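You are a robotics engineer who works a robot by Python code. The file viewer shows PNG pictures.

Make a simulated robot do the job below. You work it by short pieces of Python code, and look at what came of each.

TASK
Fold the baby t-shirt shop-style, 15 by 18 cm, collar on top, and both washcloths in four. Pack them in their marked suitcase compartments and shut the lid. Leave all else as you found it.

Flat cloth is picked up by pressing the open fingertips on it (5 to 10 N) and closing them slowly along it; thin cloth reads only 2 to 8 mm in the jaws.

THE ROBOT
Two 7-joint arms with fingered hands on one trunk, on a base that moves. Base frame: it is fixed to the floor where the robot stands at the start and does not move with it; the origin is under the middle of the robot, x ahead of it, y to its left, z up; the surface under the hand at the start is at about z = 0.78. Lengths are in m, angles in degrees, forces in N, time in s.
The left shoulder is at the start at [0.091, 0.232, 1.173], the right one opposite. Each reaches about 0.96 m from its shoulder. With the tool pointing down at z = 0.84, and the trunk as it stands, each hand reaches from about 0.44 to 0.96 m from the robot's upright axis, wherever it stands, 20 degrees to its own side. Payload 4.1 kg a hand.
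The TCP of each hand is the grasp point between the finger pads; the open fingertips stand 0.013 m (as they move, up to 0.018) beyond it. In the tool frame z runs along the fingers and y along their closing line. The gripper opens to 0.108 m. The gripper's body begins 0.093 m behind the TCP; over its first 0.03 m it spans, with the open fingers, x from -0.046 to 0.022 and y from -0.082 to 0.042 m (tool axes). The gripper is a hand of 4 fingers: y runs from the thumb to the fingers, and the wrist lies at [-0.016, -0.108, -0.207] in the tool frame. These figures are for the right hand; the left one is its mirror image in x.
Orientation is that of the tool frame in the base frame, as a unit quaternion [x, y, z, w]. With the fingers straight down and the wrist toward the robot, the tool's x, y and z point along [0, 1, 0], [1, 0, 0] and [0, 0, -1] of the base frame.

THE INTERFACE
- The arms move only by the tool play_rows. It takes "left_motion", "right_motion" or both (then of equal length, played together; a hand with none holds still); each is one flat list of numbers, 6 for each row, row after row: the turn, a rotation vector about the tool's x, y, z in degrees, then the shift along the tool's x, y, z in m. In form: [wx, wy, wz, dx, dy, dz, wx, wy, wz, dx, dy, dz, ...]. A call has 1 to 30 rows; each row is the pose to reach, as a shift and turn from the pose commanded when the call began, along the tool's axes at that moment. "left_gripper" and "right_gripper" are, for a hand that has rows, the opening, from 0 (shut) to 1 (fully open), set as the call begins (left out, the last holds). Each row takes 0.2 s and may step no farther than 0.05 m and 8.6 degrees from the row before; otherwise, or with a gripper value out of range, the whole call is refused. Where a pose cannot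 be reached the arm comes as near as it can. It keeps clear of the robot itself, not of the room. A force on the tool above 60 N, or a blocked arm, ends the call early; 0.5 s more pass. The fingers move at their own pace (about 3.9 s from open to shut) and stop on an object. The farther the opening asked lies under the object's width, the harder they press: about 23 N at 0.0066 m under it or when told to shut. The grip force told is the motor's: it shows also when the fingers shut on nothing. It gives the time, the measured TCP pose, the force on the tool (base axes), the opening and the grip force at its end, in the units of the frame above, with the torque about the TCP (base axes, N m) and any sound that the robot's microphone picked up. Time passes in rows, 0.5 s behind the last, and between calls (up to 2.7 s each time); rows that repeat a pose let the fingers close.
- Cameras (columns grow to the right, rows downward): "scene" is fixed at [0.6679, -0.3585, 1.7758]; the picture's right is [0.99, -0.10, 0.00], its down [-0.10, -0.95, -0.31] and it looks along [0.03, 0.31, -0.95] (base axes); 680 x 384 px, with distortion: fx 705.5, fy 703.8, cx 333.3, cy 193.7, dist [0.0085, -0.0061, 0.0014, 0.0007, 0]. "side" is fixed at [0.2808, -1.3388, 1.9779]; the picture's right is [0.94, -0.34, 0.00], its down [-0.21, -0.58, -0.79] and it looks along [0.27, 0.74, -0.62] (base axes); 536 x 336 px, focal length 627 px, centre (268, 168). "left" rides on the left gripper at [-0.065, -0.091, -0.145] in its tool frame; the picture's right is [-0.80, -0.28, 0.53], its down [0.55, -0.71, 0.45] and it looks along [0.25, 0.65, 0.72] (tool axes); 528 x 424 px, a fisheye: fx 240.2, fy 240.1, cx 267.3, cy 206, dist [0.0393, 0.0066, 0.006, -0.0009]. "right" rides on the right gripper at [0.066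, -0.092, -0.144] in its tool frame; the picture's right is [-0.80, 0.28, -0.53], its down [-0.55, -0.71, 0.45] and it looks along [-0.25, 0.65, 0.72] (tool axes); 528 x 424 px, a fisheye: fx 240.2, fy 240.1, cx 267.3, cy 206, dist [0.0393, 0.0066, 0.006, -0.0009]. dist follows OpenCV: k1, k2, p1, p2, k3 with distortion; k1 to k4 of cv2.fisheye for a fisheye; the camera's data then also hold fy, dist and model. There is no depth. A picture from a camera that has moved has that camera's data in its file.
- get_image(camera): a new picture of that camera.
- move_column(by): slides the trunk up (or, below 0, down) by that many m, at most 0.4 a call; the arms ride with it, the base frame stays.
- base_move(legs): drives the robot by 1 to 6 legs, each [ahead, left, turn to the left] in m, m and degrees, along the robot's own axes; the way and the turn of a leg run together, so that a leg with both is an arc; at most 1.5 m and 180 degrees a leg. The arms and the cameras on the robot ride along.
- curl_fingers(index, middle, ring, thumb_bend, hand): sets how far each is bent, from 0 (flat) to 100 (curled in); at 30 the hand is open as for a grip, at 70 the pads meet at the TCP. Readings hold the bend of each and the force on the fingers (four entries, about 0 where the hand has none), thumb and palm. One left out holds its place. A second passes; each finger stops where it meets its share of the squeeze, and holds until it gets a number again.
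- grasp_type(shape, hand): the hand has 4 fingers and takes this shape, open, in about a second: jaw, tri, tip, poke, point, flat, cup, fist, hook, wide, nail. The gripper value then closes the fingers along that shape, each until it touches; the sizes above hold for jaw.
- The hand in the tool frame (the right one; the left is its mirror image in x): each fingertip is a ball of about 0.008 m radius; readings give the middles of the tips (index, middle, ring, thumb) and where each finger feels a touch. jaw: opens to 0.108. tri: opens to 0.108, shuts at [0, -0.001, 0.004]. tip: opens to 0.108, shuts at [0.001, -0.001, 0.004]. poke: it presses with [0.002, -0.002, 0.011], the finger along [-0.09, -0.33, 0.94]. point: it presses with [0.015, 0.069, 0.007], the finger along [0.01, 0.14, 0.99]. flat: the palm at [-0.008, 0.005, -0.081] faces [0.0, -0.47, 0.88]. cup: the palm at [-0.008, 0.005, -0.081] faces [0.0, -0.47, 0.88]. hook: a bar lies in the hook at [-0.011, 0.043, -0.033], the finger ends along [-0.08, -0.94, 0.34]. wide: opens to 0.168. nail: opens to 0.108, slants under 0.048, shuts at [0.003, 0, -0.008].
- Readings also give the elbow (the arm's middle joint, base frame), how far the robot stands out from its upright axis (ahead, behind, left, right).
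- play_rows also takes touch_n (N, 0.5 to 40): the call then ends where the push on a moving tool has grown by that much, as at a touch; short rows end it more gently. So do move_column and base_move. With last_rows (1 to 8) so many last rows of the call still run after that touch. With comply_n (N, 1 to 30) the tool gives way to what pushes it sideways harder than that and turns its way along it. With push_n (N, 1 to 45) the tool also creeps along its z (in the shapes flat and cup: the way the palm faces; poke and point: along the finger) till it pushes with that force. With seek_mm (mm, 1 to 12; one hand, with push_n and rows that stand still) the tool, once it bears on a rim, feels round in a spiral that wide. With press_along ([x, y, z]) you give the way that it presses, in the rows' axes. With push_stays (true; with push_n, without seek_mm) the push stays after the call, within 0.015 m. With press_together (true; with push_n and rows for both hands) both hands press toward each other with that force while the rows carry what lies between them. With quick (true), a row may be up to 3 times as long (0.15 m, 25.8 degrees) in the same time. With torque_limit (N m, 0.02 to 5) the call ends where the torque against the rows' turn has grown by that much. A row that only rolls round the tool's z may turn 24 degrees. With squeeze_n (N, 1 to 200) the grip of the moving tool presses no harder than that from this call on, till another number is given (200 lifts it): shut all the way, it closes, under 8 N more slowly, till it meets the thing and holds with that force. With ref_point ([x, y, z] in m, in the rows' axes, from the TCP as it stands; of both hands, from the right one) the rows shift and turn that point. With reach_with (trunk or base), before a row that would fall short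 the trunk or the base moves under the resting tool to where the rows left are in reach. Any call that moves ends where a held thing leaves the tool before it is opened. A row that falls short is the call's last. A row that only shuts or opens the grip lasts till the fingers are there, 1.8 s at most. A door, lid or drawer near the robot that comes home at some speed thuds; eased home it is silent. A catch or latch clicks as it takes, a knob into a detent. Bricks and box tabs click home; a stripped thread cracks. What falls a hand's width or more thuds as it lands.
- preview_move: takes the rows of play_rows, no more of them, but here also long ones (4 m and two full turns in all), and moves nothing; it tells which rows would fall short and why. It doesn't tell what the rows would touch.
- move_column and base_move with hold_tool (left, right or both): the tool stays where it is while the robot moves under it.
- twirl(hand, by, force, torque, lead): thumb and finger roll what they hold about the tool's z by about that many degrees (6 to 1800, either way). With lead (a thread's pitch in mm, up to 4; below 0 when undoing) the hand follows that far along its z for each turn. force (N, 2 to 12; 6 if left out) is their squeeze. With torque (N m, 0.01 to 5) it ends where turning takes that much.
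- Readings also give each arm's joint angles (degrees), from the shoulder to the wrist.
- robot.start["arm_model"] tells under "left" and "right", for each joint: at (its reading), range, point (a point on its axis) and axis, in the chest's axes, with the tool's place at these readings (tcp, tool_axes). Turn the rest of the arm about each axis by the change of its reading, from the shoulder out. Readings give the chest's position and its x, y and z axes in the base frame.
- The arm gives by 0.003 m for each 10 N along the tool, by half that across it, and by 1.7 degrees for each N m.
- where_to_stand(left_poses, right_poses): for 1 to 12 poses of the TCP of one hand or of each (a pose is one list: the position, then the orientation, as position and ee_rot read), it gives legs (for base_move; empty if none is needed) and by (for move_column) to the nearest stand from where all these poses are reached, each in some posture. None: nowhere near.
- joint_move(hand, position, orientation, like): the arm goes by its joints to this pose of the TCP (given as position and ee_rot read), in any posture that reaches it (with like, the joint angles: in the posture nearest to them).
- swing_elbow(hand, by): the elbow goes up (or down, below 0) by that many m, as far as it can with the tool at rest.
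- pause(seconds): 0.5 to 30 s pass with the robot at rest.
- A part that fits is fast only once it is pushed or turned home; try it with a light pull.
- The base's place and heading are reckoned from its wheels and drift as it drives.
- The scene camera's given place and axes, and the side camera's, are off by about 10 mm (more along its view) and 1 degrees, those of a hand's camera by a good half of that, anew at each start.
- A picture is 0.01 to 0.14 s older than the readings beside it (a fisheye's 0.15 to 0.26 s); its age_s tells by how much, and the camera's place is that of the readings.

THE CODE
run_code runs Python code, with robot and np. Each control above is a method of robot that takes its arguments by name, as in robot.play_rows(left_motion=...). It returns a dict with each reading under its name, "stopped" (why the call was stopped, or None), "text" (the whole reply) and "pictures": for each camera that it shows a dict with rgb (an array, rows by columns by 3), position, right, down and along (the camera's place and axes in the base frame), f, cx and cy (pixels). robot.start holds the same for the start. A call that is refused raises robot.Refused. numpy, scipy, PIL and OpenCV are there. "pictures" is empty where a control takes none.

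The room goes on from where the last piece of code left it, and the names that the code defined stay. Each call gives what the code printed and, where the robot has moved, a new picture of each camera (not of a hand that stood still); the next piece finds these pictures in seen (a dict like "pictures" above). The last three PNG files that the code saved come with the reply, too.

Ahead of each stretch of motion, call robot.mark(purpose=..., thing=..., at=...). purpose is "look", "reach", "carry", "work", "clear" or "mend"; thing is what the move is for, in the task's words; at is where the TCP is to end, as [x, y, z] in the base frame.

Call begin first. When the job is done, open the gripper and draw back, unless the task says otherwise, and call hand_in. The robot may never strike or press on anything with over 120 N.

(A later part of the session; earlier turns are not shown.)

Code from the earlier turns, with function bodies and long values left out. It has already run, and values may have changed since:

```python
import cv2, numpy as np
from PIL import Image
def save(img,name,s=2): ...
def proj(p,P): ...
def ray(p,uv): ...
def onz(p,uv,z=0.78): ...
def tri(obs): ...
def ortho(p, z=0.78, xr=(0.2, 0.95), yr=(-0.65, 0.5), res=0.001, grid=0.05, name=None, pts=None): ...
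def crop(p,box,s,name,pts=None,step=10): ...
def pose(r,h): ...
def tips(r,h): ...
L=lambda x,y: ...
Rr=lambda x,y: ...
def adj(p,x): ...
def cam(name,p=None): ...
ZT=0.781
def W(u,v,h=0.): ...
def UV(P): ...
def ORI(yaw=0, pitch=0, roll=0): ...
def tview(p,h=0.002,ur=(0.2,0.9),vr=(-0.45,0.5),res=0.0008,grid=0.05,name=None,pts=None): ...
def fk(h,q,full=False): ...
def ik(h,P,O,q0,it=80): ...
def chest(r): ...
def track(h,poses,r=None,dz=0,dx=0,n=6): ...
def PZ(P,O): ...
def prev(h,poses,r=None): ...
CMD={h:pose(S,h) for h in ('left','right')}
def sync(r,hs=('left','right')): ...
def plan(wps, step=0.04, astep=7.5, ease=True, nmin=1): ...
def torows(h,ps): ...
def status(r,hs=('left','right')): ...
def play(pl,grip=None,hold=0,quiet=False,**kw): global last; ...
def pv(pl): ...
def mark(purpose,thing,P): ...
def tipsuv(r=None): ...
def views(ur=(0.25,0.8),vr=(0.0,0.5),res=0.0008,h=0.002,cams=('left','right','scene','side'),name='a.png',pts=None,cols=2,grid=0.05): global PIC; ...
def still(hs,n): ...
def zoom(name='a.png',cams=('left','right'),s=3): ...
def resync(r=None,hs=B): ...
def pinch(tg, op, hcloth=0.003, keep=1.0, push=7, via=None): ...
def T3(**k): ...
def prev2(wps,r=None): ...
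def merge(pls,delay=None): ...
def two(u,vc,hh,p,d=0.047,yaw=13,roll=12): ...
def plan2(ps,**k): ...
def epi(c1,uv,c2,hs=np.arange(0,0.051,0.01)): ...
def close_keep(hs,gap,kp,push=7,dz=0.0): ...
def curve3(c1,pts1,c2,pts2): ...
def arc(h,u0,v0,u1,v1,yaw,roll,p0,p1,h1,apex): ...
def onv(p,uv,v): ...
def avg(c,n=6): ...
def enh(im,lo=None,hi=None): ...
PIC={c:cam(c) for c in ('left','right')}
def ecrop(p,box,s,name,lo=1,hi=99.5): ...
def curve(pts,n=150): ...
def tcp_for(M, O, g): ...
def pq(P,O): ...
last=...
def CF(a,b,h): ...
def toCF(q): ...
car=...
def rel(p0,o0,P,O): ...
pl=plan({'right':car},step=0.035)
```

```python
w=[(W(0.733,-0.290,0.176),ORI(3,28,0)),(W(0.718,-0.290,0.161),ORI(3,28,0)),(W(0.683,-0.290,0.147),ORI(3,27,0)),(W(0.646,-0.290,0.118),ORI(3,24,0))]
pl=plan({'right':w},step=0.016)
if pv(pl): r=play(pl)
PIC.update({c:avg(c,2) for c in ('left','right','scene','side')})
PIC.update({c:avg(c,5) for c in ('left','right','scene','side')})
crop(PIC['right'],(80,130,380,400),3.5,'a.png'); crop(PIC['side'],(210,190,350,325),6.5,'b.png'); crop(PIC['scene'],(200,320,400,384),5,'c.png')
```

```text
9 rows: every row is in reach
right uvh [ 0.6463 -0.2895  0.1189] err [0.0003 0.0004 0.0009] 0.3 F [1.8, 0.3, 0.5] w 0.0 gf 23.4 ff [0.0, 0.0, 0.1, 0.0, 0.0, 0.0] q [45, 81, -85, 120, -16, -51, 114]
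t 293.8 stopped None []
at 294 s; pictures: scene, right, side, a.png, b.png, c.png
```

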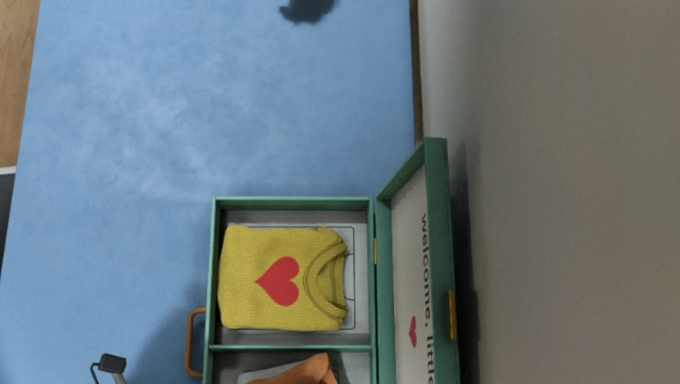

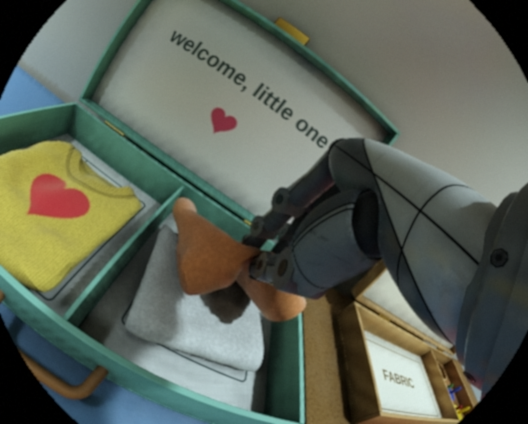

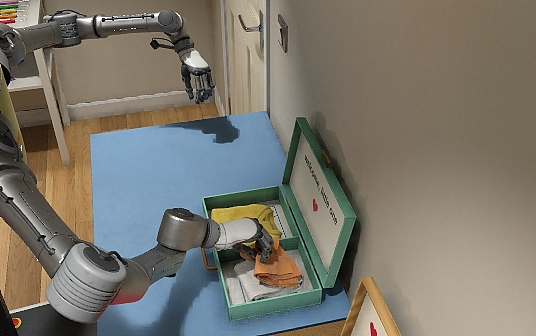

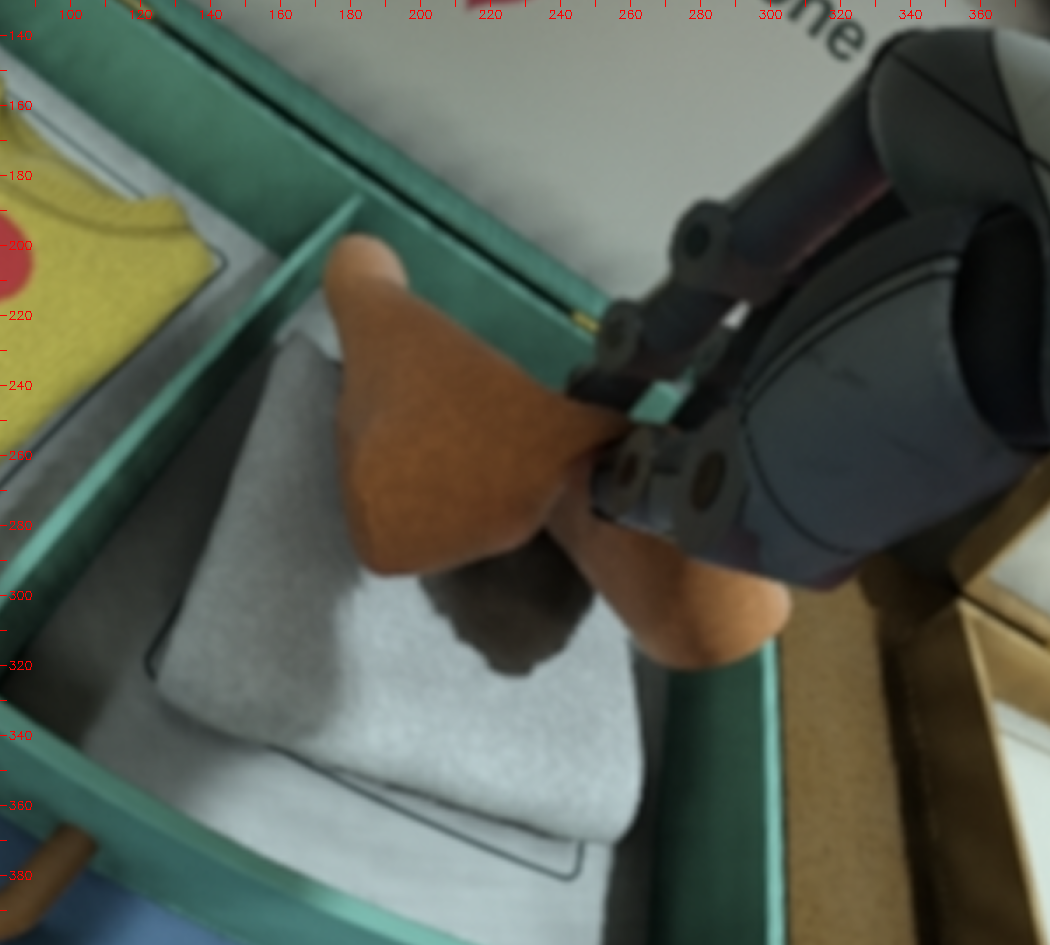

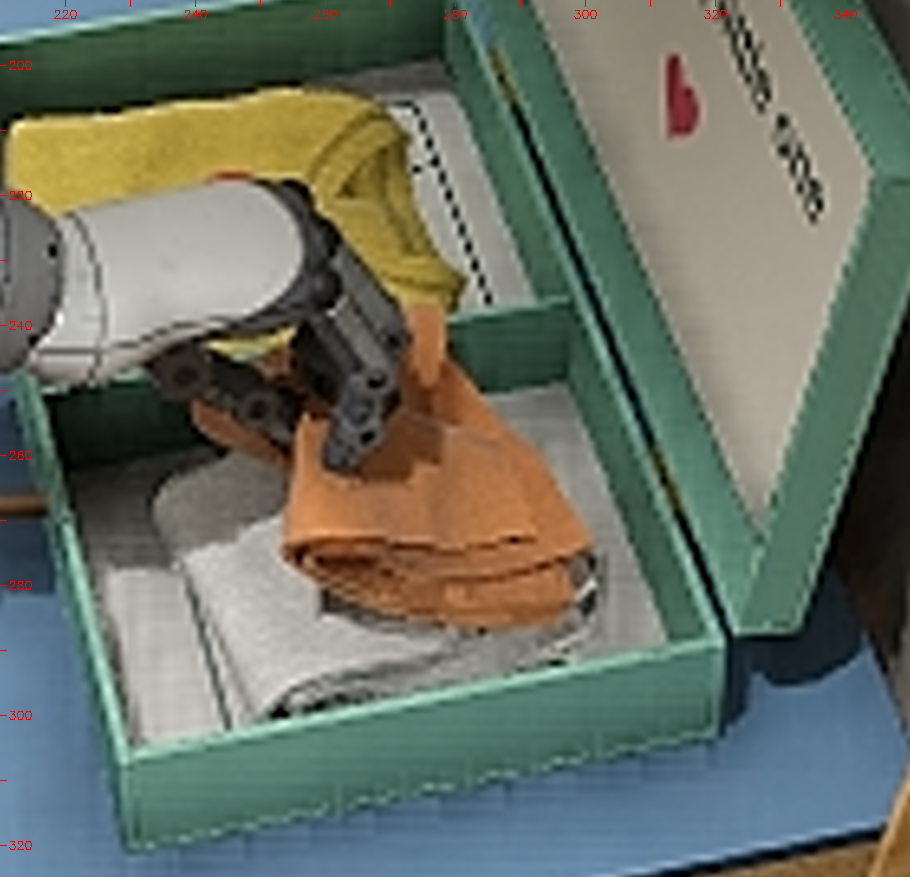

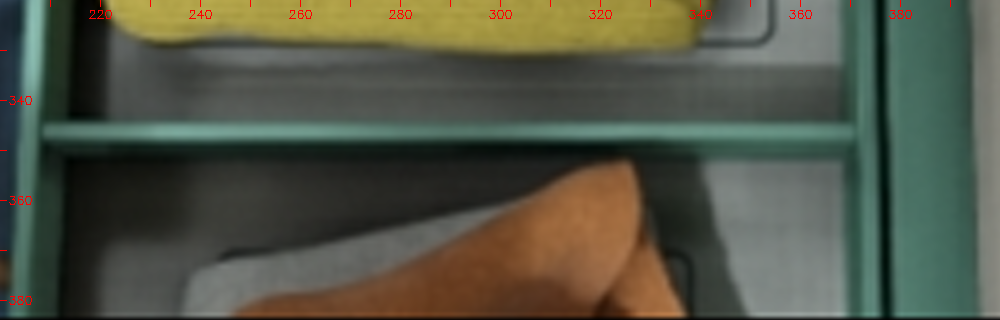

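```python
w=[(W(0.624,-0.290,0.085),ORI(3,18,0)),(W(0.620,-0.290,0.054),ORI(3,10,0))]
pl=plan({'right':w},step=0.016)
if pv(pl):
    r=play(pl)
PIC.update({c:avg(c,4) for c in ('right','scene','side')})
crop(PIC['right'],(100,130,400,400),3.5,'a.png'); crop(PIC['side'],(210,190,350,325),6.5,'b.png'); crop(PIC['scene'],(200,320,400,384),5,'c.png')
```

```text
5 rows: every row is in reach
right uvh [ 0.6196 -0.2892  0.056 ] err [-0.0003  0.0009  0.002 ] 0.3 F [0.8, 0.2, 0.8] w 0.0 gf 23.2 ff [0.1, 0.0, 0.1, 0.0, 0.1, 0.1] q [48, 78, -91, 118, -2, -48, 106]
t 295.5 stopped None []
at 296 s; pictures: scene, right, side, a.png, b.png, c.png
```

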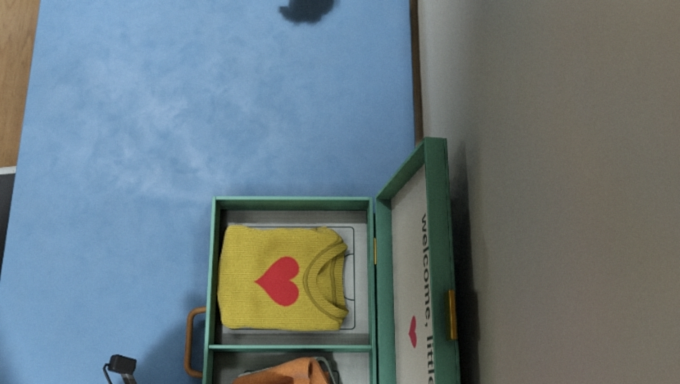

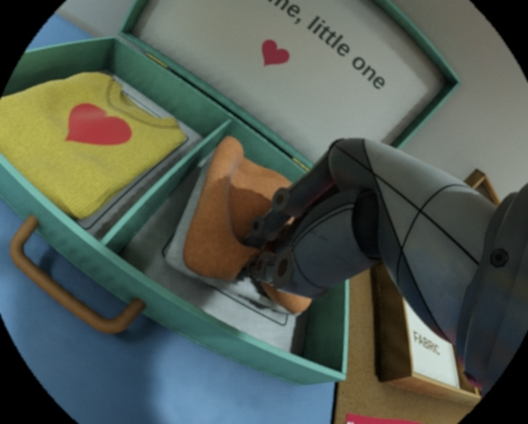

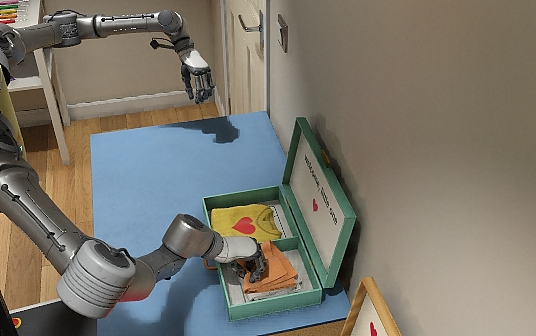

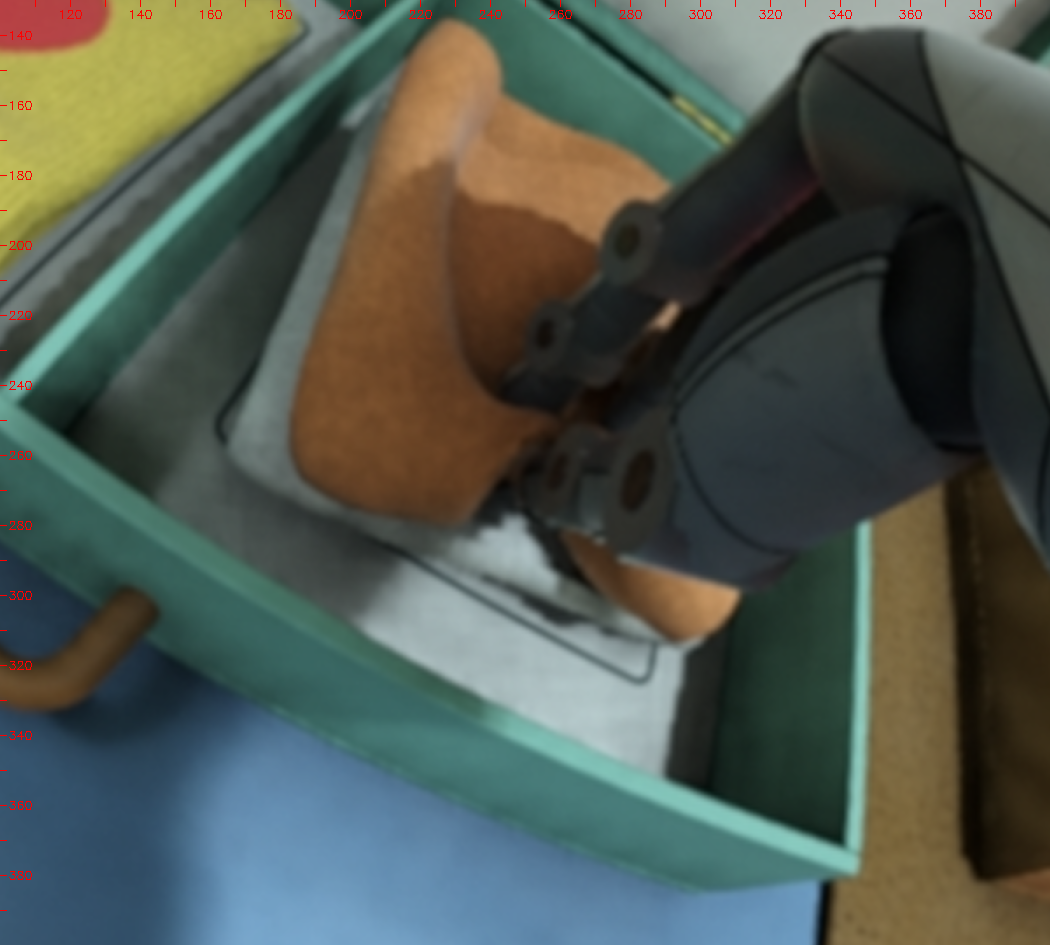

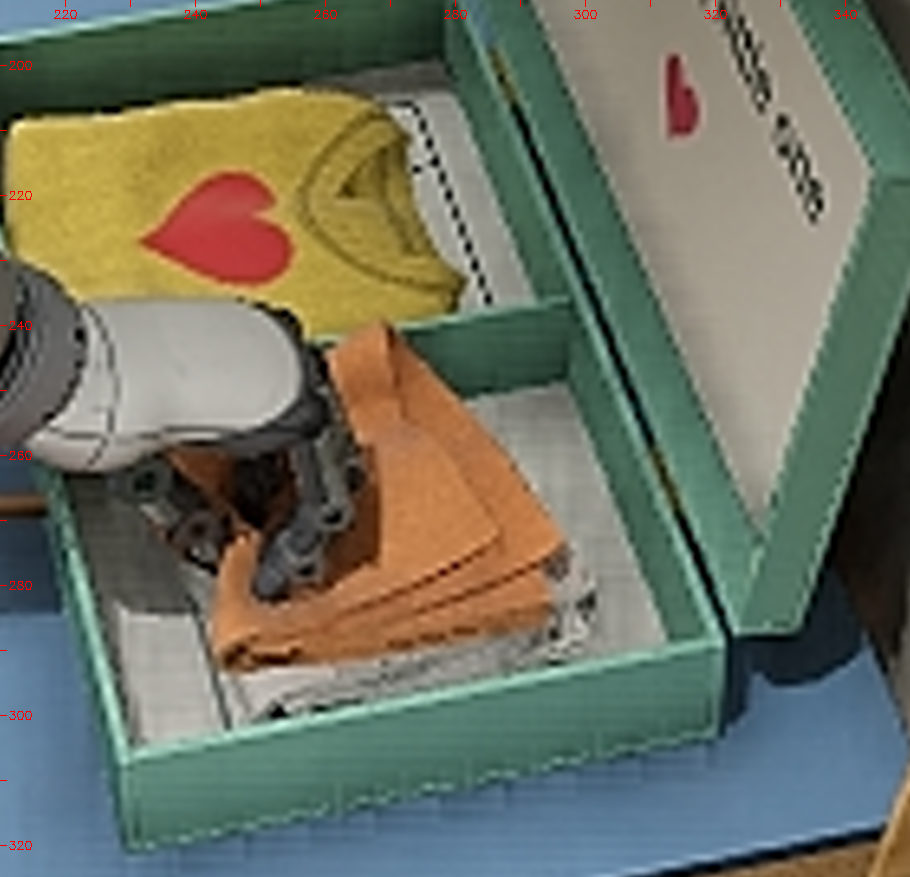

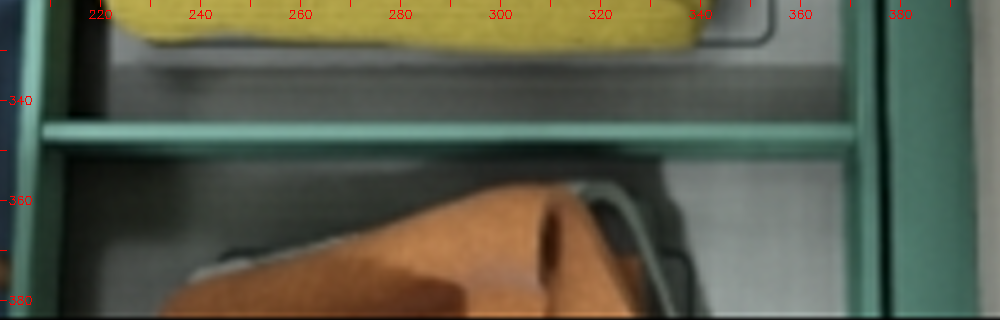

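```python
mark('clear','orange washcloth',W(0.64,-0.29,0.11))
P0,O0=CMD['right']
pl=plan({'right':[(W(0.632,-0.290,0.054),ORI(3,7,0))]},nmin=8)
r=play(pl,grip={'right':0.45})
print([t.round(4) for t in tipsuv(r)[4:]])
if not r['stopped']:
    r=play(plan({'right':[(W(0.636,-0.290,0.08),ORI(3,10,0)),(W(0.645,-0.290,0.125),ORI(3,14,0))]},step=0.022))
PIC.update({c:avg(c,4) for c in ('right','scene','side','left')})
crop(PIC['right'],(80,130,380,400),3.5,'a.png'); crop(PIC['side'],(210,190,350,325),6.5,'b.png'); crop(PIC['left'],(280,20,380,130),8,'c.png')
```

```text
right uvh [ 0.6322 -0.2898  0.0558] err [0.0002 0.0002 0.0018] 0.4 F [-0.3, 0.5, 0.1] w 0.0484 gf 0.2 ff [0.1, 0.0, 0.0, 0.0, 0.0, 0.0] q [51, 78, -92, 116, 6, -46, 102]
t 297.5 stopped None []
[array([ 0.6643, -0.2785,  0.0548]), array([ 0.6658, -0.2985,  0.055 ]), array([ 0.6655, -0.3157,  0.0606]), array([ 0.6006, -0.2945,  0.0494])]
right uvh [ 0.6452 -0.2893  0.127 ] err [0.0003 0.0006 0.002 ] 0.4 F [-0.2, 0.4, -1.0] w 0.0488 gf 0.1 ff [0.0, 0.0, 0.0, 0.0, 0.1, 0.1] q [54, 83, -90, 122, 3, -49, 103]
t 298.7 stopped None []
at 299 s; pictures: scene, right, side, a.png, b.png, c.png
```

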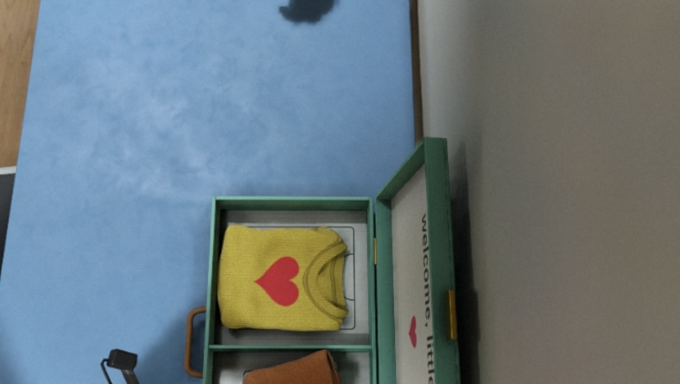

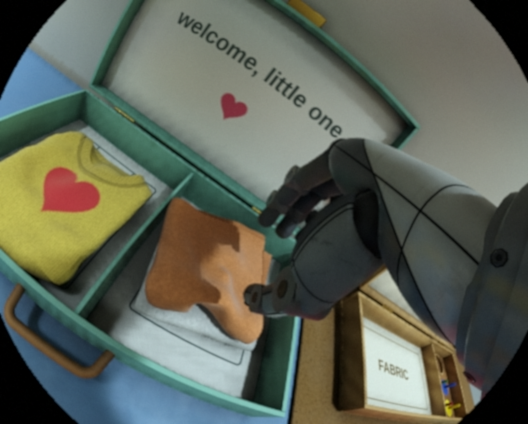

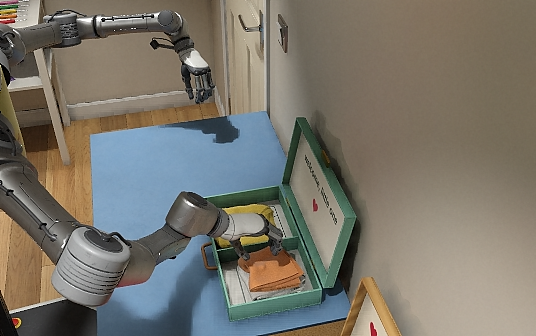

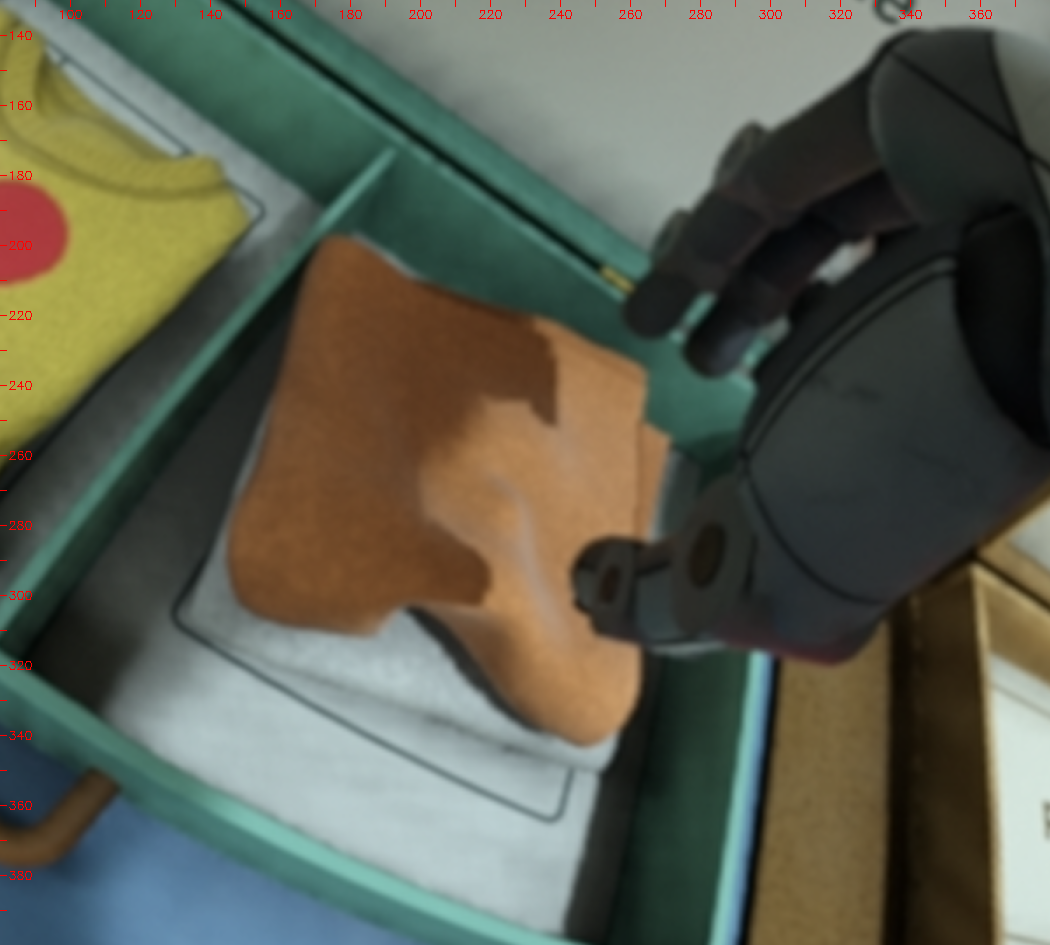

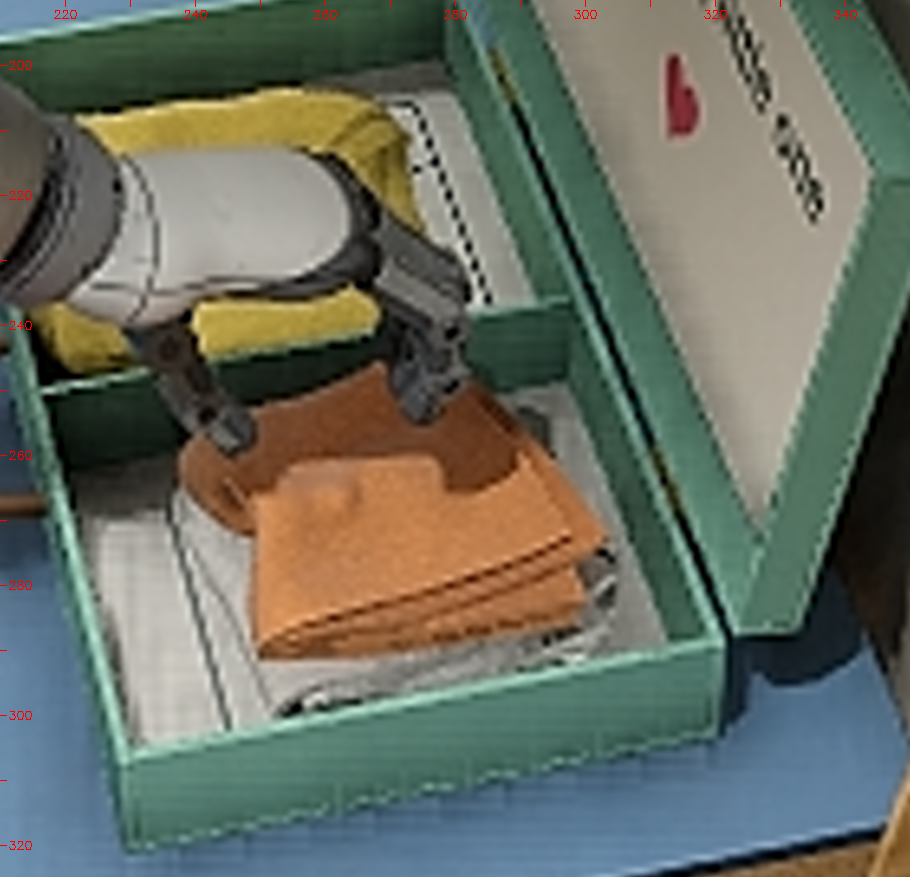

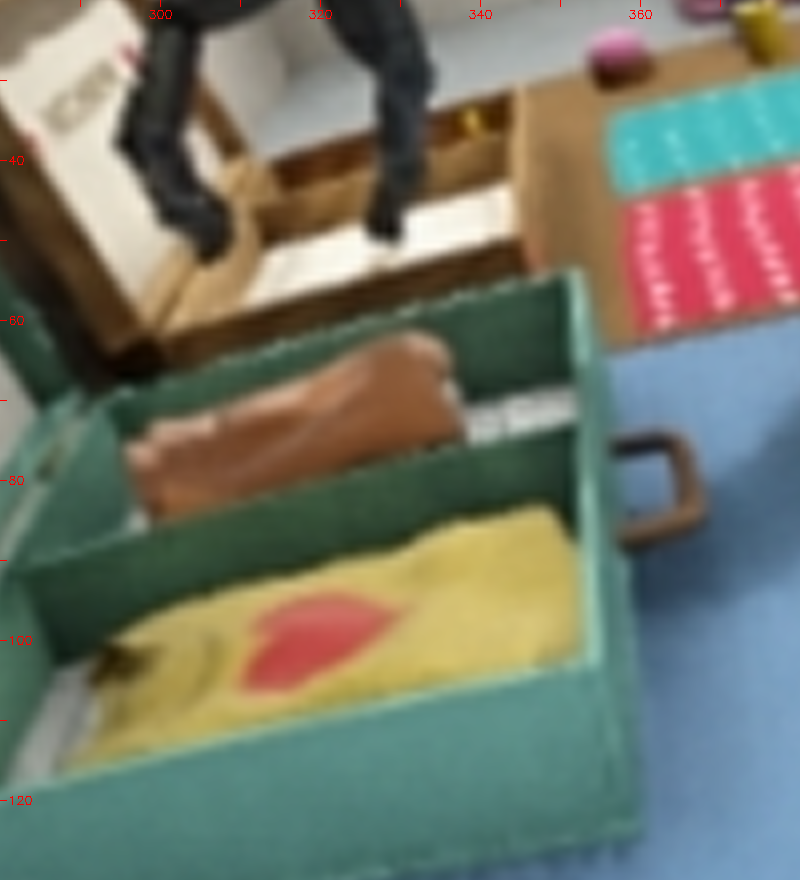

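```python
PIC.update({c:avg(c,8) for c in ('right','scene','side','left')})
ims=[tview(PIC[c],0.048,(0.53,0.80),(-0.40,-0.15),0.00045,grid=0.05) for c in ('right','side')]
Image.fromarray(np.hstack(ims)).save('a.png')
ecrop(PIC['right'],(135,185,285,355),6,'b.png',hi=98)
for nm,k in [('far left',dict(right=(175,198),side=(269,246),scene=(327,350))),('top far right',dict(right=(264,238),side=(298.5,272.5))),('2nd far right',dict(right=(271,255),side=(303,273))),('near right',dict(right=(255,338),side=(250,290))),('near left',dict(right=(147,295),side=(237.5,262)))]:
    print(nm); T3(**k)
```

```text
far left
[ 0.7053 -0.1999  0.0507] [[-3.8, 6.9], [4.9, -3.6], [-6.0, 1.9]]
top far right
[ 0.7399 -0.3137  0.0548] [[-0.2, 2.4], [0.7, -1.1]]
2nd far right
[ 0.7395 -0.3279  0.0531] [[1.0, -7.6], [-2.4, 3.3]]
near right
[ 0.6162 -0.3361  0.0499] [[-0.8, 3.9], [1.3, -0.9]]
near left
[ 0.6064 -0.2323  0.04  ] [[-1.1, 3.9], [1.1, -0.8]]
at 299 s; pictures: a.png, b.png
```

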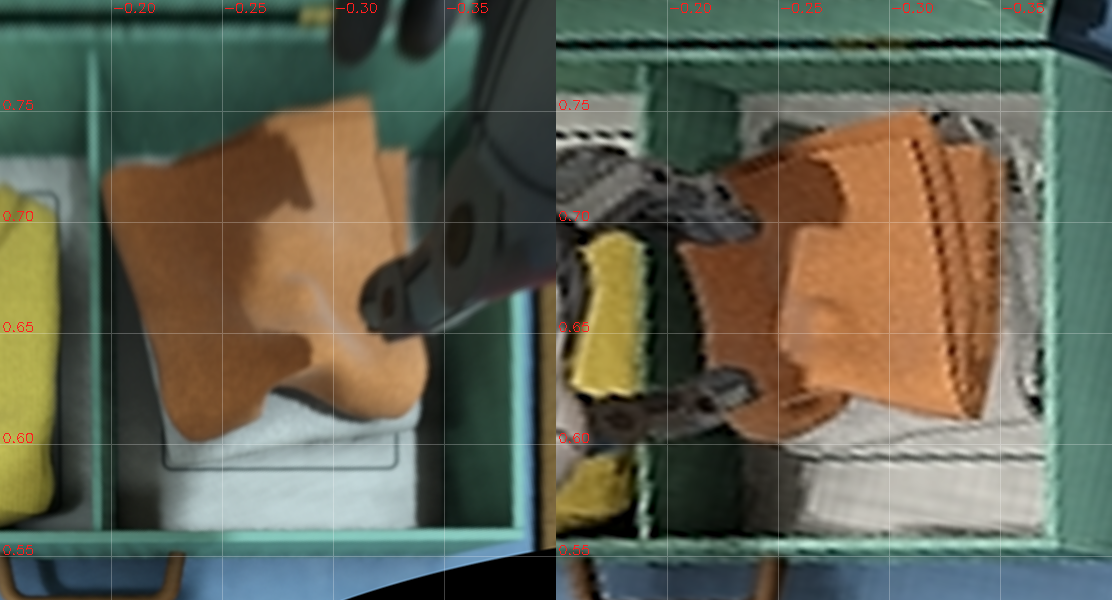

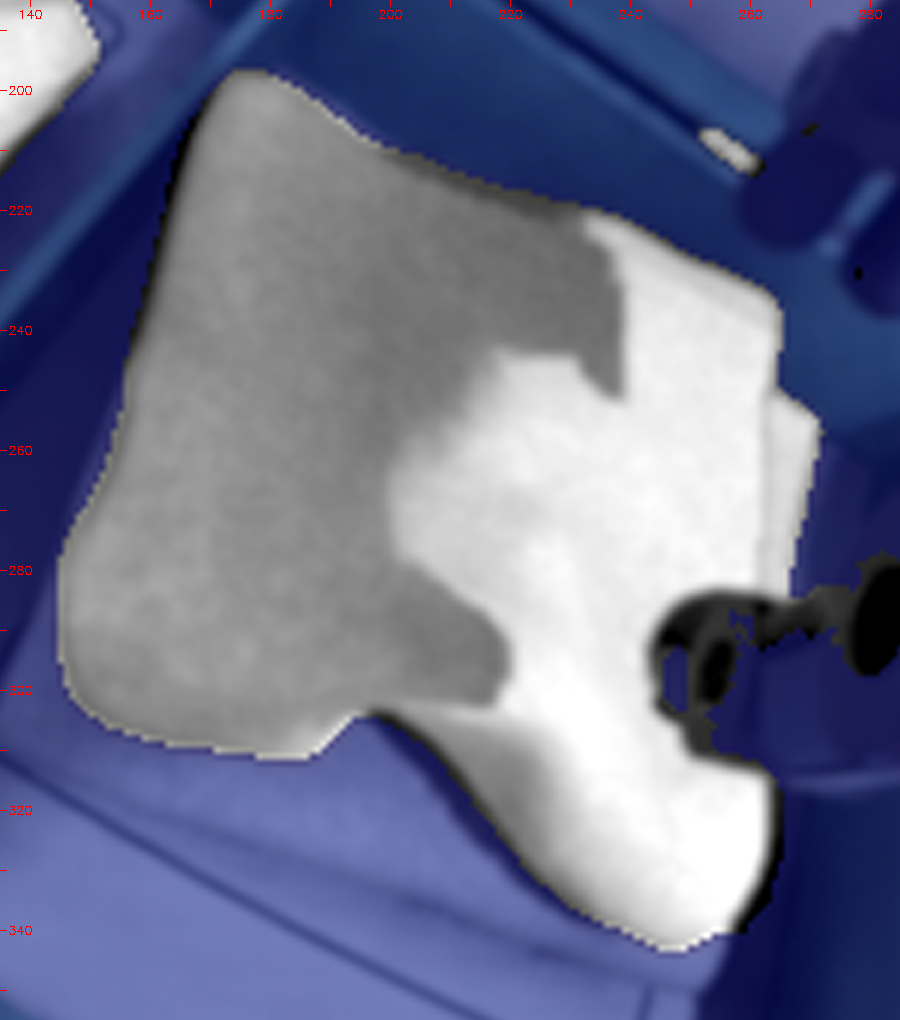

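```python
crop(PIC['side'],(270,105,375,300),5,'a.png'); crop(PIC['scene'],(360,125,480,384),4,'b.png'); crop(PIC['right'],(230,0,440,190),5,'c.png')
```

```text
at 299 s; pictures: a.png, b.png, c.png
```

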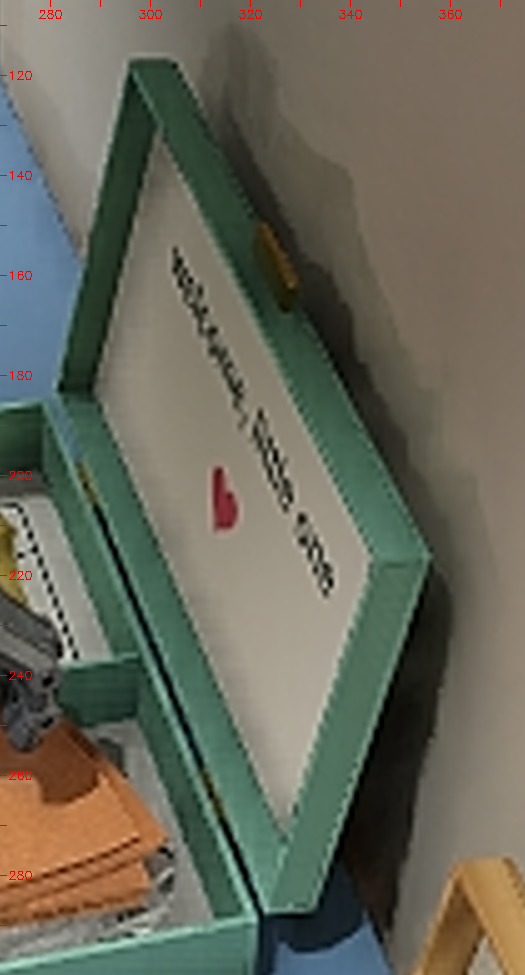

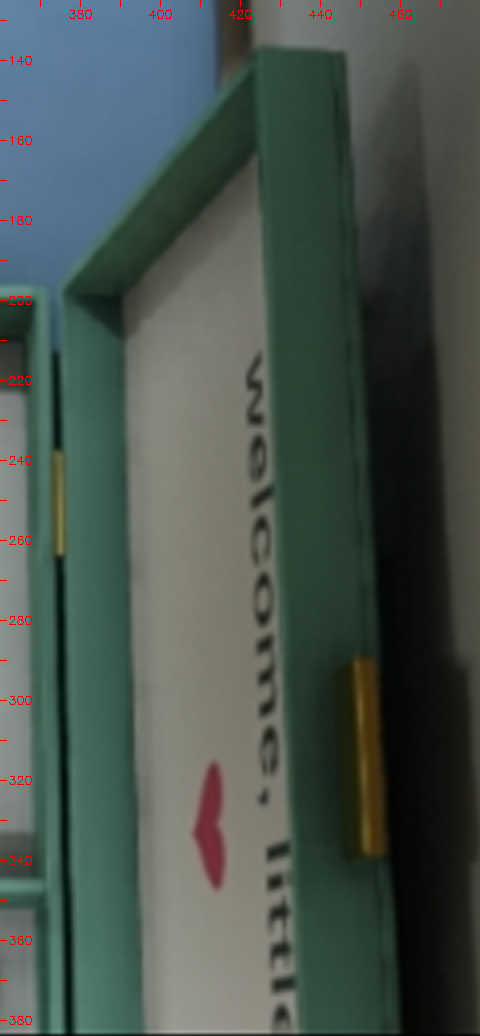

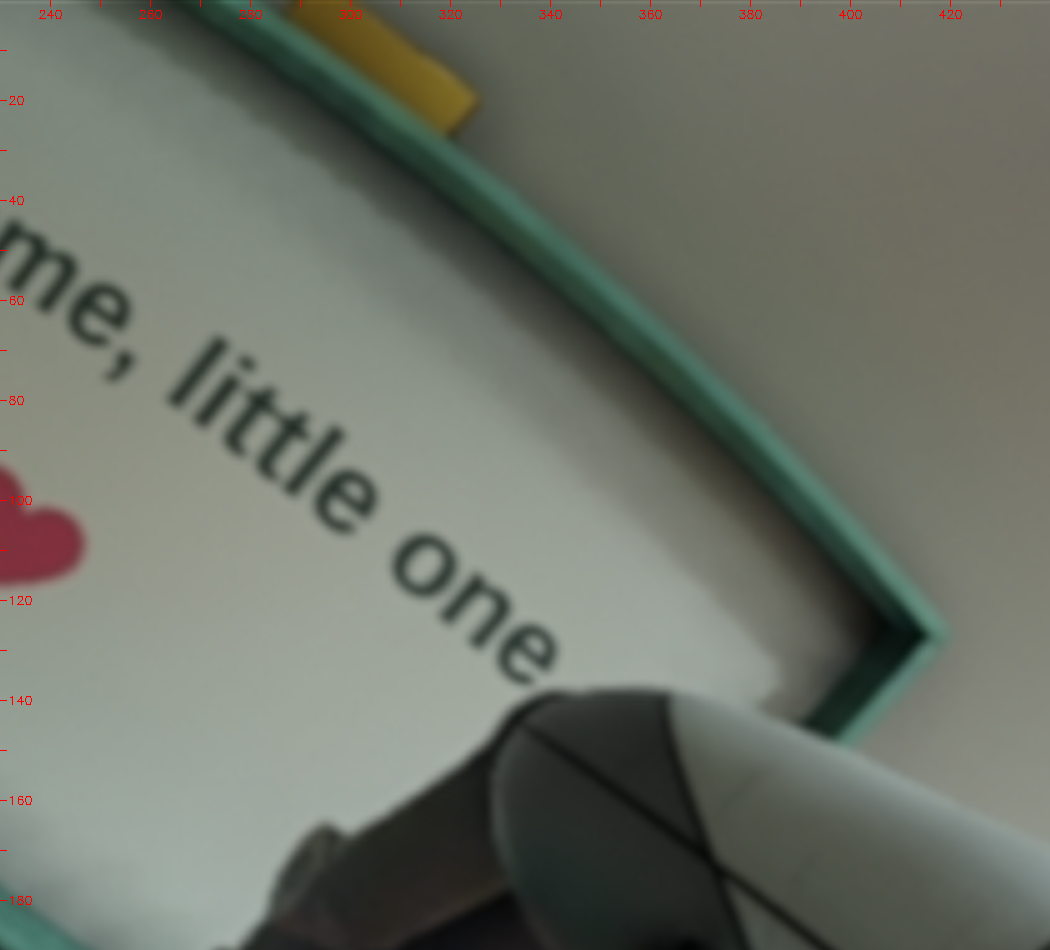

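```python
for nm,k in [('rim left',dict(scene=(423.7,136.5),side=(296,117))),('outer left',dict(scene=(446.3,138),side=(305,117))),
 ('rim right',dict(right=(419.5,126),side=(344.3,218))),('tab tip right',dict(right=(326,19.5),scene=(450.5,339),side=(326.5,162))),('tab tip right back',dict(scene=(456,339),side=(329.5,161.5))),('tab root right',dict(scene=(445.5,339.5),side=(325,167))),('tab tip left',dict(scene=(448,289.5),side=(321,150))),('hinge left',dict(scene=(376,196.5),side=(281.5,183.5))),('base far left',dict(scene=(372,196.5),side=(279,185.5)))]:
    print(nm); T3(**k)
print('outer right',UV(onv(PIC['side'],(356,217),-0.378)) if 'onv' in globals() else '')
print('table edge/wall',[UV(onz(PIC['scene'],uv,ZT)).round(3) for uv in [(410.5,20),(414,130),(418,20),(422,130)]])
crop(PIC['scene'],(390,0,480,150),6,'a.png'); crop(PIC['left'],(170,0,400,170),4.5,'b.png')
```

```text
rim left
[0.8167 0.0118 0.2791] [[0.0, 0.0], [-0.0, 0.0]]
outer left
[0.8419 0.012  0.275 ] [[-0.4, -0.1], [0.2, -0.0]]
rim right
[ 0.8161 -0.3769  0.2749] [[-0.1, 1.6], [0.1, -1.0]]
tab tip right
[ 0.8309 -0.2081  0.293 ] [[0.5, -0.4], [-1.6, -1.2], [0.8, 0.4]]
tab tip right back
[ 0.8366 -0.2094  0.2956] [[-0.8, -0.2], [0.3, -0.0]]
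tab root right
[ 0.828  -0.208   0.2799] [[-1.8, -0.4], [0.8, -0.1]]
tab tip left
[ 0.8313 -0.1603  0.2943] [[-0.9, -0.2], [0.4, -0.0]]
hinge left
[0.7806 0.0123 0.059 ] [[-0.2, -0.1], [0.1, 0.0]]
base far left
[0.775  0.0153 0.0503] [[-0.7, -0.2], [0.4, 0.0]]
outer right [ 0.87938866 -0.28321122 -0.511     ]
table edge/wall [array([0.847, 0.332, 0.   ]), array([0.846, 0.139, 0.   ]), array([0.859, 0.332, 0.   ]), array([0.858, 0.139, 0.   ])]
at 299 s; pictures: a.png, b.png
```

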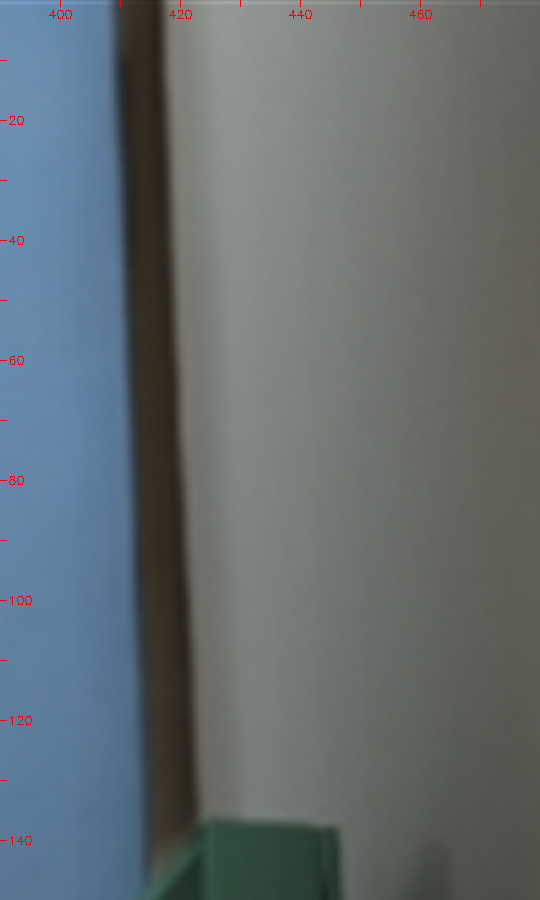

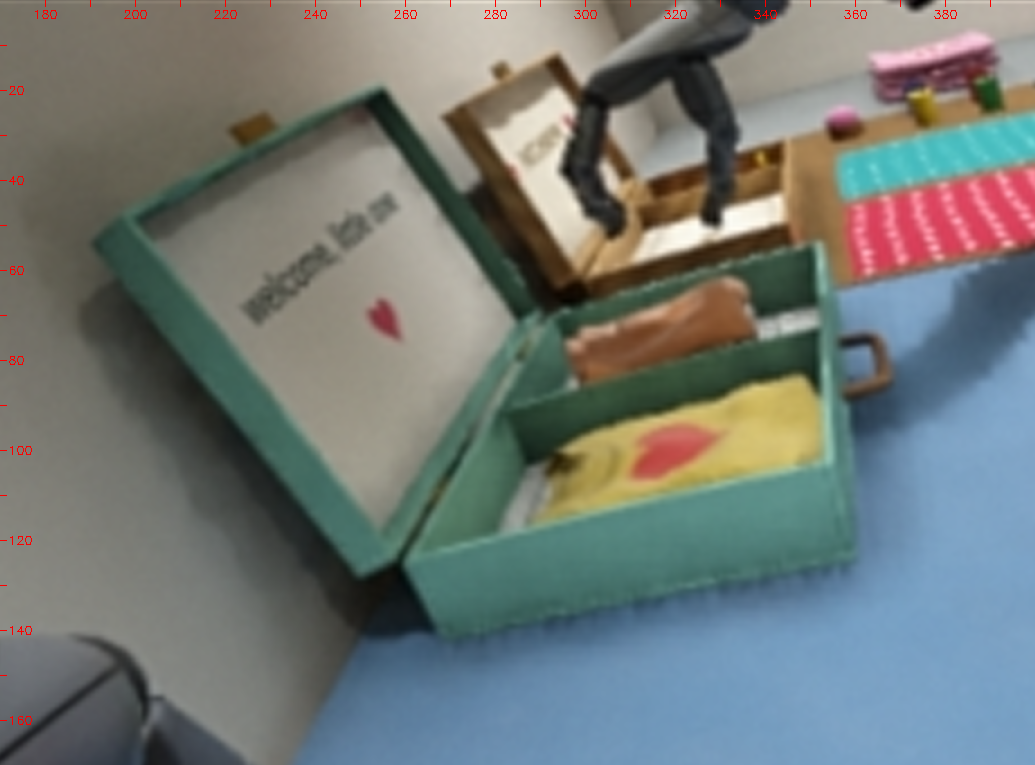

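```python
crop(PIC['left'],(0,40,90,140),8,'a.png'); crop(PIC['side'],(262,5,305,65),12,'b.png')
print(UV(PIC['scene']['position']))
```

```text
[ 0.70445761 -0.28642501  0.99609862]
at 299 s; pictures: a.png, b.png
```

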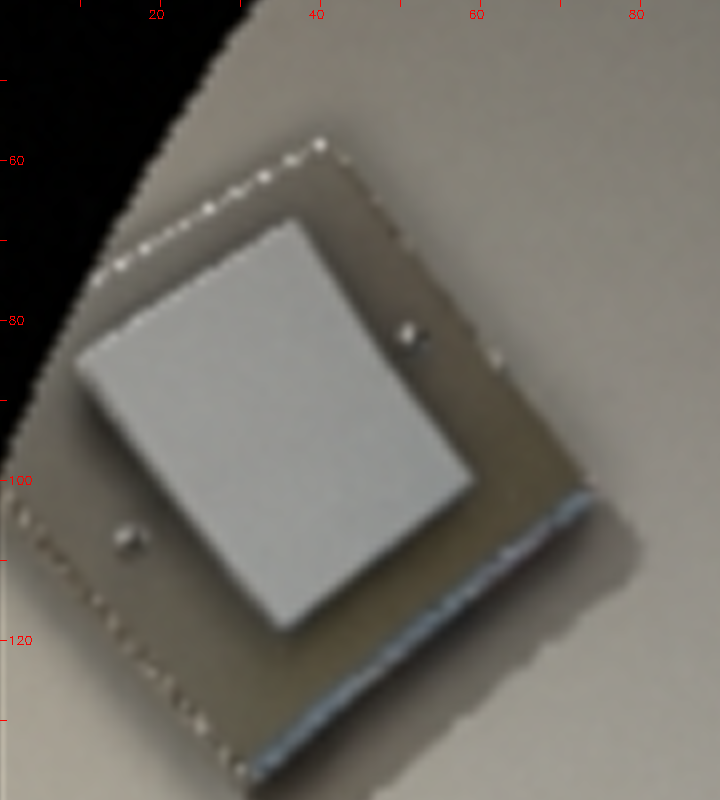

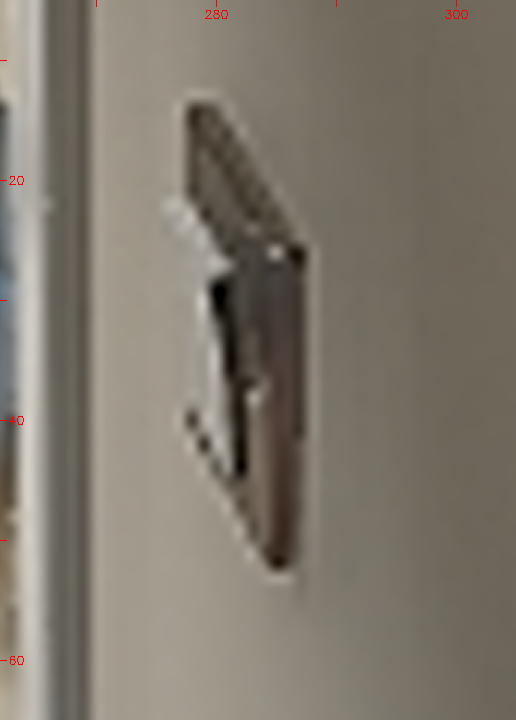

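```python
T3(left=(41,58),side=(284.5,26.5)); T3(left=(74,101),side=(284.2,52)); T3(left=(31,137),side=(277.5,39.5))
# lid/hand model
Hu,Hh,vt=0.778,0.055,-0.1845
def LID(th,r,n): t=np.radians(th); return np.array([Hu-r*np.cos(t)+n*np.sin(t),Hh+r*np.sin(t)+n*np.cos(t)])
for th in (99.8,90,45,0): print(th,LID(th,0.245,0.014).round(3),LID(th,0.225,0).round(3),LID(th,0.225,0.0256).round(3))
print(last['text'][last['text'].find('right_position'):][:900])
```

```text
[0.8565 0.2886 0.4031] [[1.2, 0.7], [-0.1, -0.7]]
[0.857  0.2882 0.3223] [[1.1, 0.5], [0.0, -0.6]]
[0.8577 0.3706 0.3215] [[1.2, 0.4], [-0.1, -0.6]]
99.8 [0.833 0.294] [0.816 0.277] [0.842 0.272]
90 [0.792 0.3  ] [0.778 0.28 ] [0.804 0.28 ]
45 [0.615 0.238] [0.619 0.214] [0.637 0.232]
0 [0.533 0.069] [0.553 0.055] [0.553 0.081]
right_position: [0.6096, -0.3584, 0.908]
right_ee_rot: [0.721, 0.682, 0.082, 0.092]
right_force: [-0.2, 0.4, -1.0]
right_moment: [-0.06, -0.1, 0.01]
right_gripper_width: 0.0488
right_finger_force: 0.1
right_shape: jaw
right_bend: [52.0, 52.0, 52.0, 52.0]
right_finger forces: [0.0, 0.0, 0.0, 0.0, 0.1, 0.1]
right_fingertips: [[0.0083, 0.0316, 0.0039], [-0.0105, 0.0327, 0.0049], [-0.0277, 0.0322, -0.0007], [-0.003, -0.0324, 0.0025]]
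right_joint angles: [54.1, 82.6, -89.7, 122.1, 3.3, -48.8, 103.3]
right_elbow: [0.24, -0.589, 1.227]
right joints allow a turn about the tool's z of: [100.0, -350.0]
trunk travel left (down, up): [-0.731, 0.209]
robot x, y, heading: [0.0006, 0.0011, -0.1]
stands out: [0.7, 0.29, 0.62, 0.67]
chest position: [0.0045, -0.0, 1.2241]
chest axes: [[1.0, 0.0001, -0.0037], [-0.0001, 1.0, 0.0], [0.0037, 0.0, 1.0]]
at 299 s; pictures: none, as the robot has not moved
```

```python
def tipF(g): return np.array([-0.001,0.008+0.053*g,0.0045])
def tipT(g): return np.array([-0.002,-(0.009+0.052*g),0.003])
def poseF(uh,p,g,v=-0.183): O=ORI(0,p,0); return (W(uh[0],v,uh[1])-O.apply(tipF(g)),O)
def poseT(uh,p,g,v=-0.183): O=ORI(0,p,0); return (W(uh[0],v,uh[1])-O.apply(tipT(g)),O)
app=[(W(0.69,-0.255,0.225),ORI(2,22,0)),(W(0.765,-0.20,0.305),ORI(0,28,0)),poseF((0.844,0.316),30,0.45)]
seq=[poseF((0.849,0.283),30,0.45),poseF(LID(90,0.236,0.026),8,0.45),poseF(LID(82,0.236,0.026),8,0.12)]+[poseT(LID(t,0.236,0.002),90-t,0.12) for t in (70,55,40)]+[poseT(LID(t,0.236,0.002),52,0.3) for t in (25,10,-1)]
pv(plan({'right':app+seq}))
pl=plan({'right':app},step=0.035)
if pv(pl):
    mark('reach','suitcase lid tab',seq[0][0])
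    r=play(pl)
    print([t.round(4) for t in tipsuv(r)[4:]])
    PIC.update({c:avg(c,5) for c in ('right','scene','side','left')})
    crop(PIC['right'],(170,170,370,350),4.5,'a.png'); crop(PIC['scene'],(380,240,500,384),6,'b.png'); crop(PIC['left'],(170,0,290,80),8,'c.png')
```

```text
24 rows: every row is in reach
10 rows: every row is in reach
right uvh [ 0.8139 -0.1805  0.3064] err [-0.0001  0.0015  0.0024] 0.3 F [0.6, -0.2, 0.4] w 0.0488 gf 0.1 ff [0.0, 0.0, 0.1, 0.0, 0.1, 0.0] q [74, 66, -83, 107, 16, -59, 95]
t 301.2 stopped None []
[array([ 0.8433, -0.1722,  0.3187]), array([ 0.8447, -0.191 ,  0.3184]), array([ 0.8415, -0.2081,  0.3231]), array([ 0.787 , -0.1835,  0.2881])]
at 301 s; pictures: scene, right, side, a.png, b.png, c.png
```

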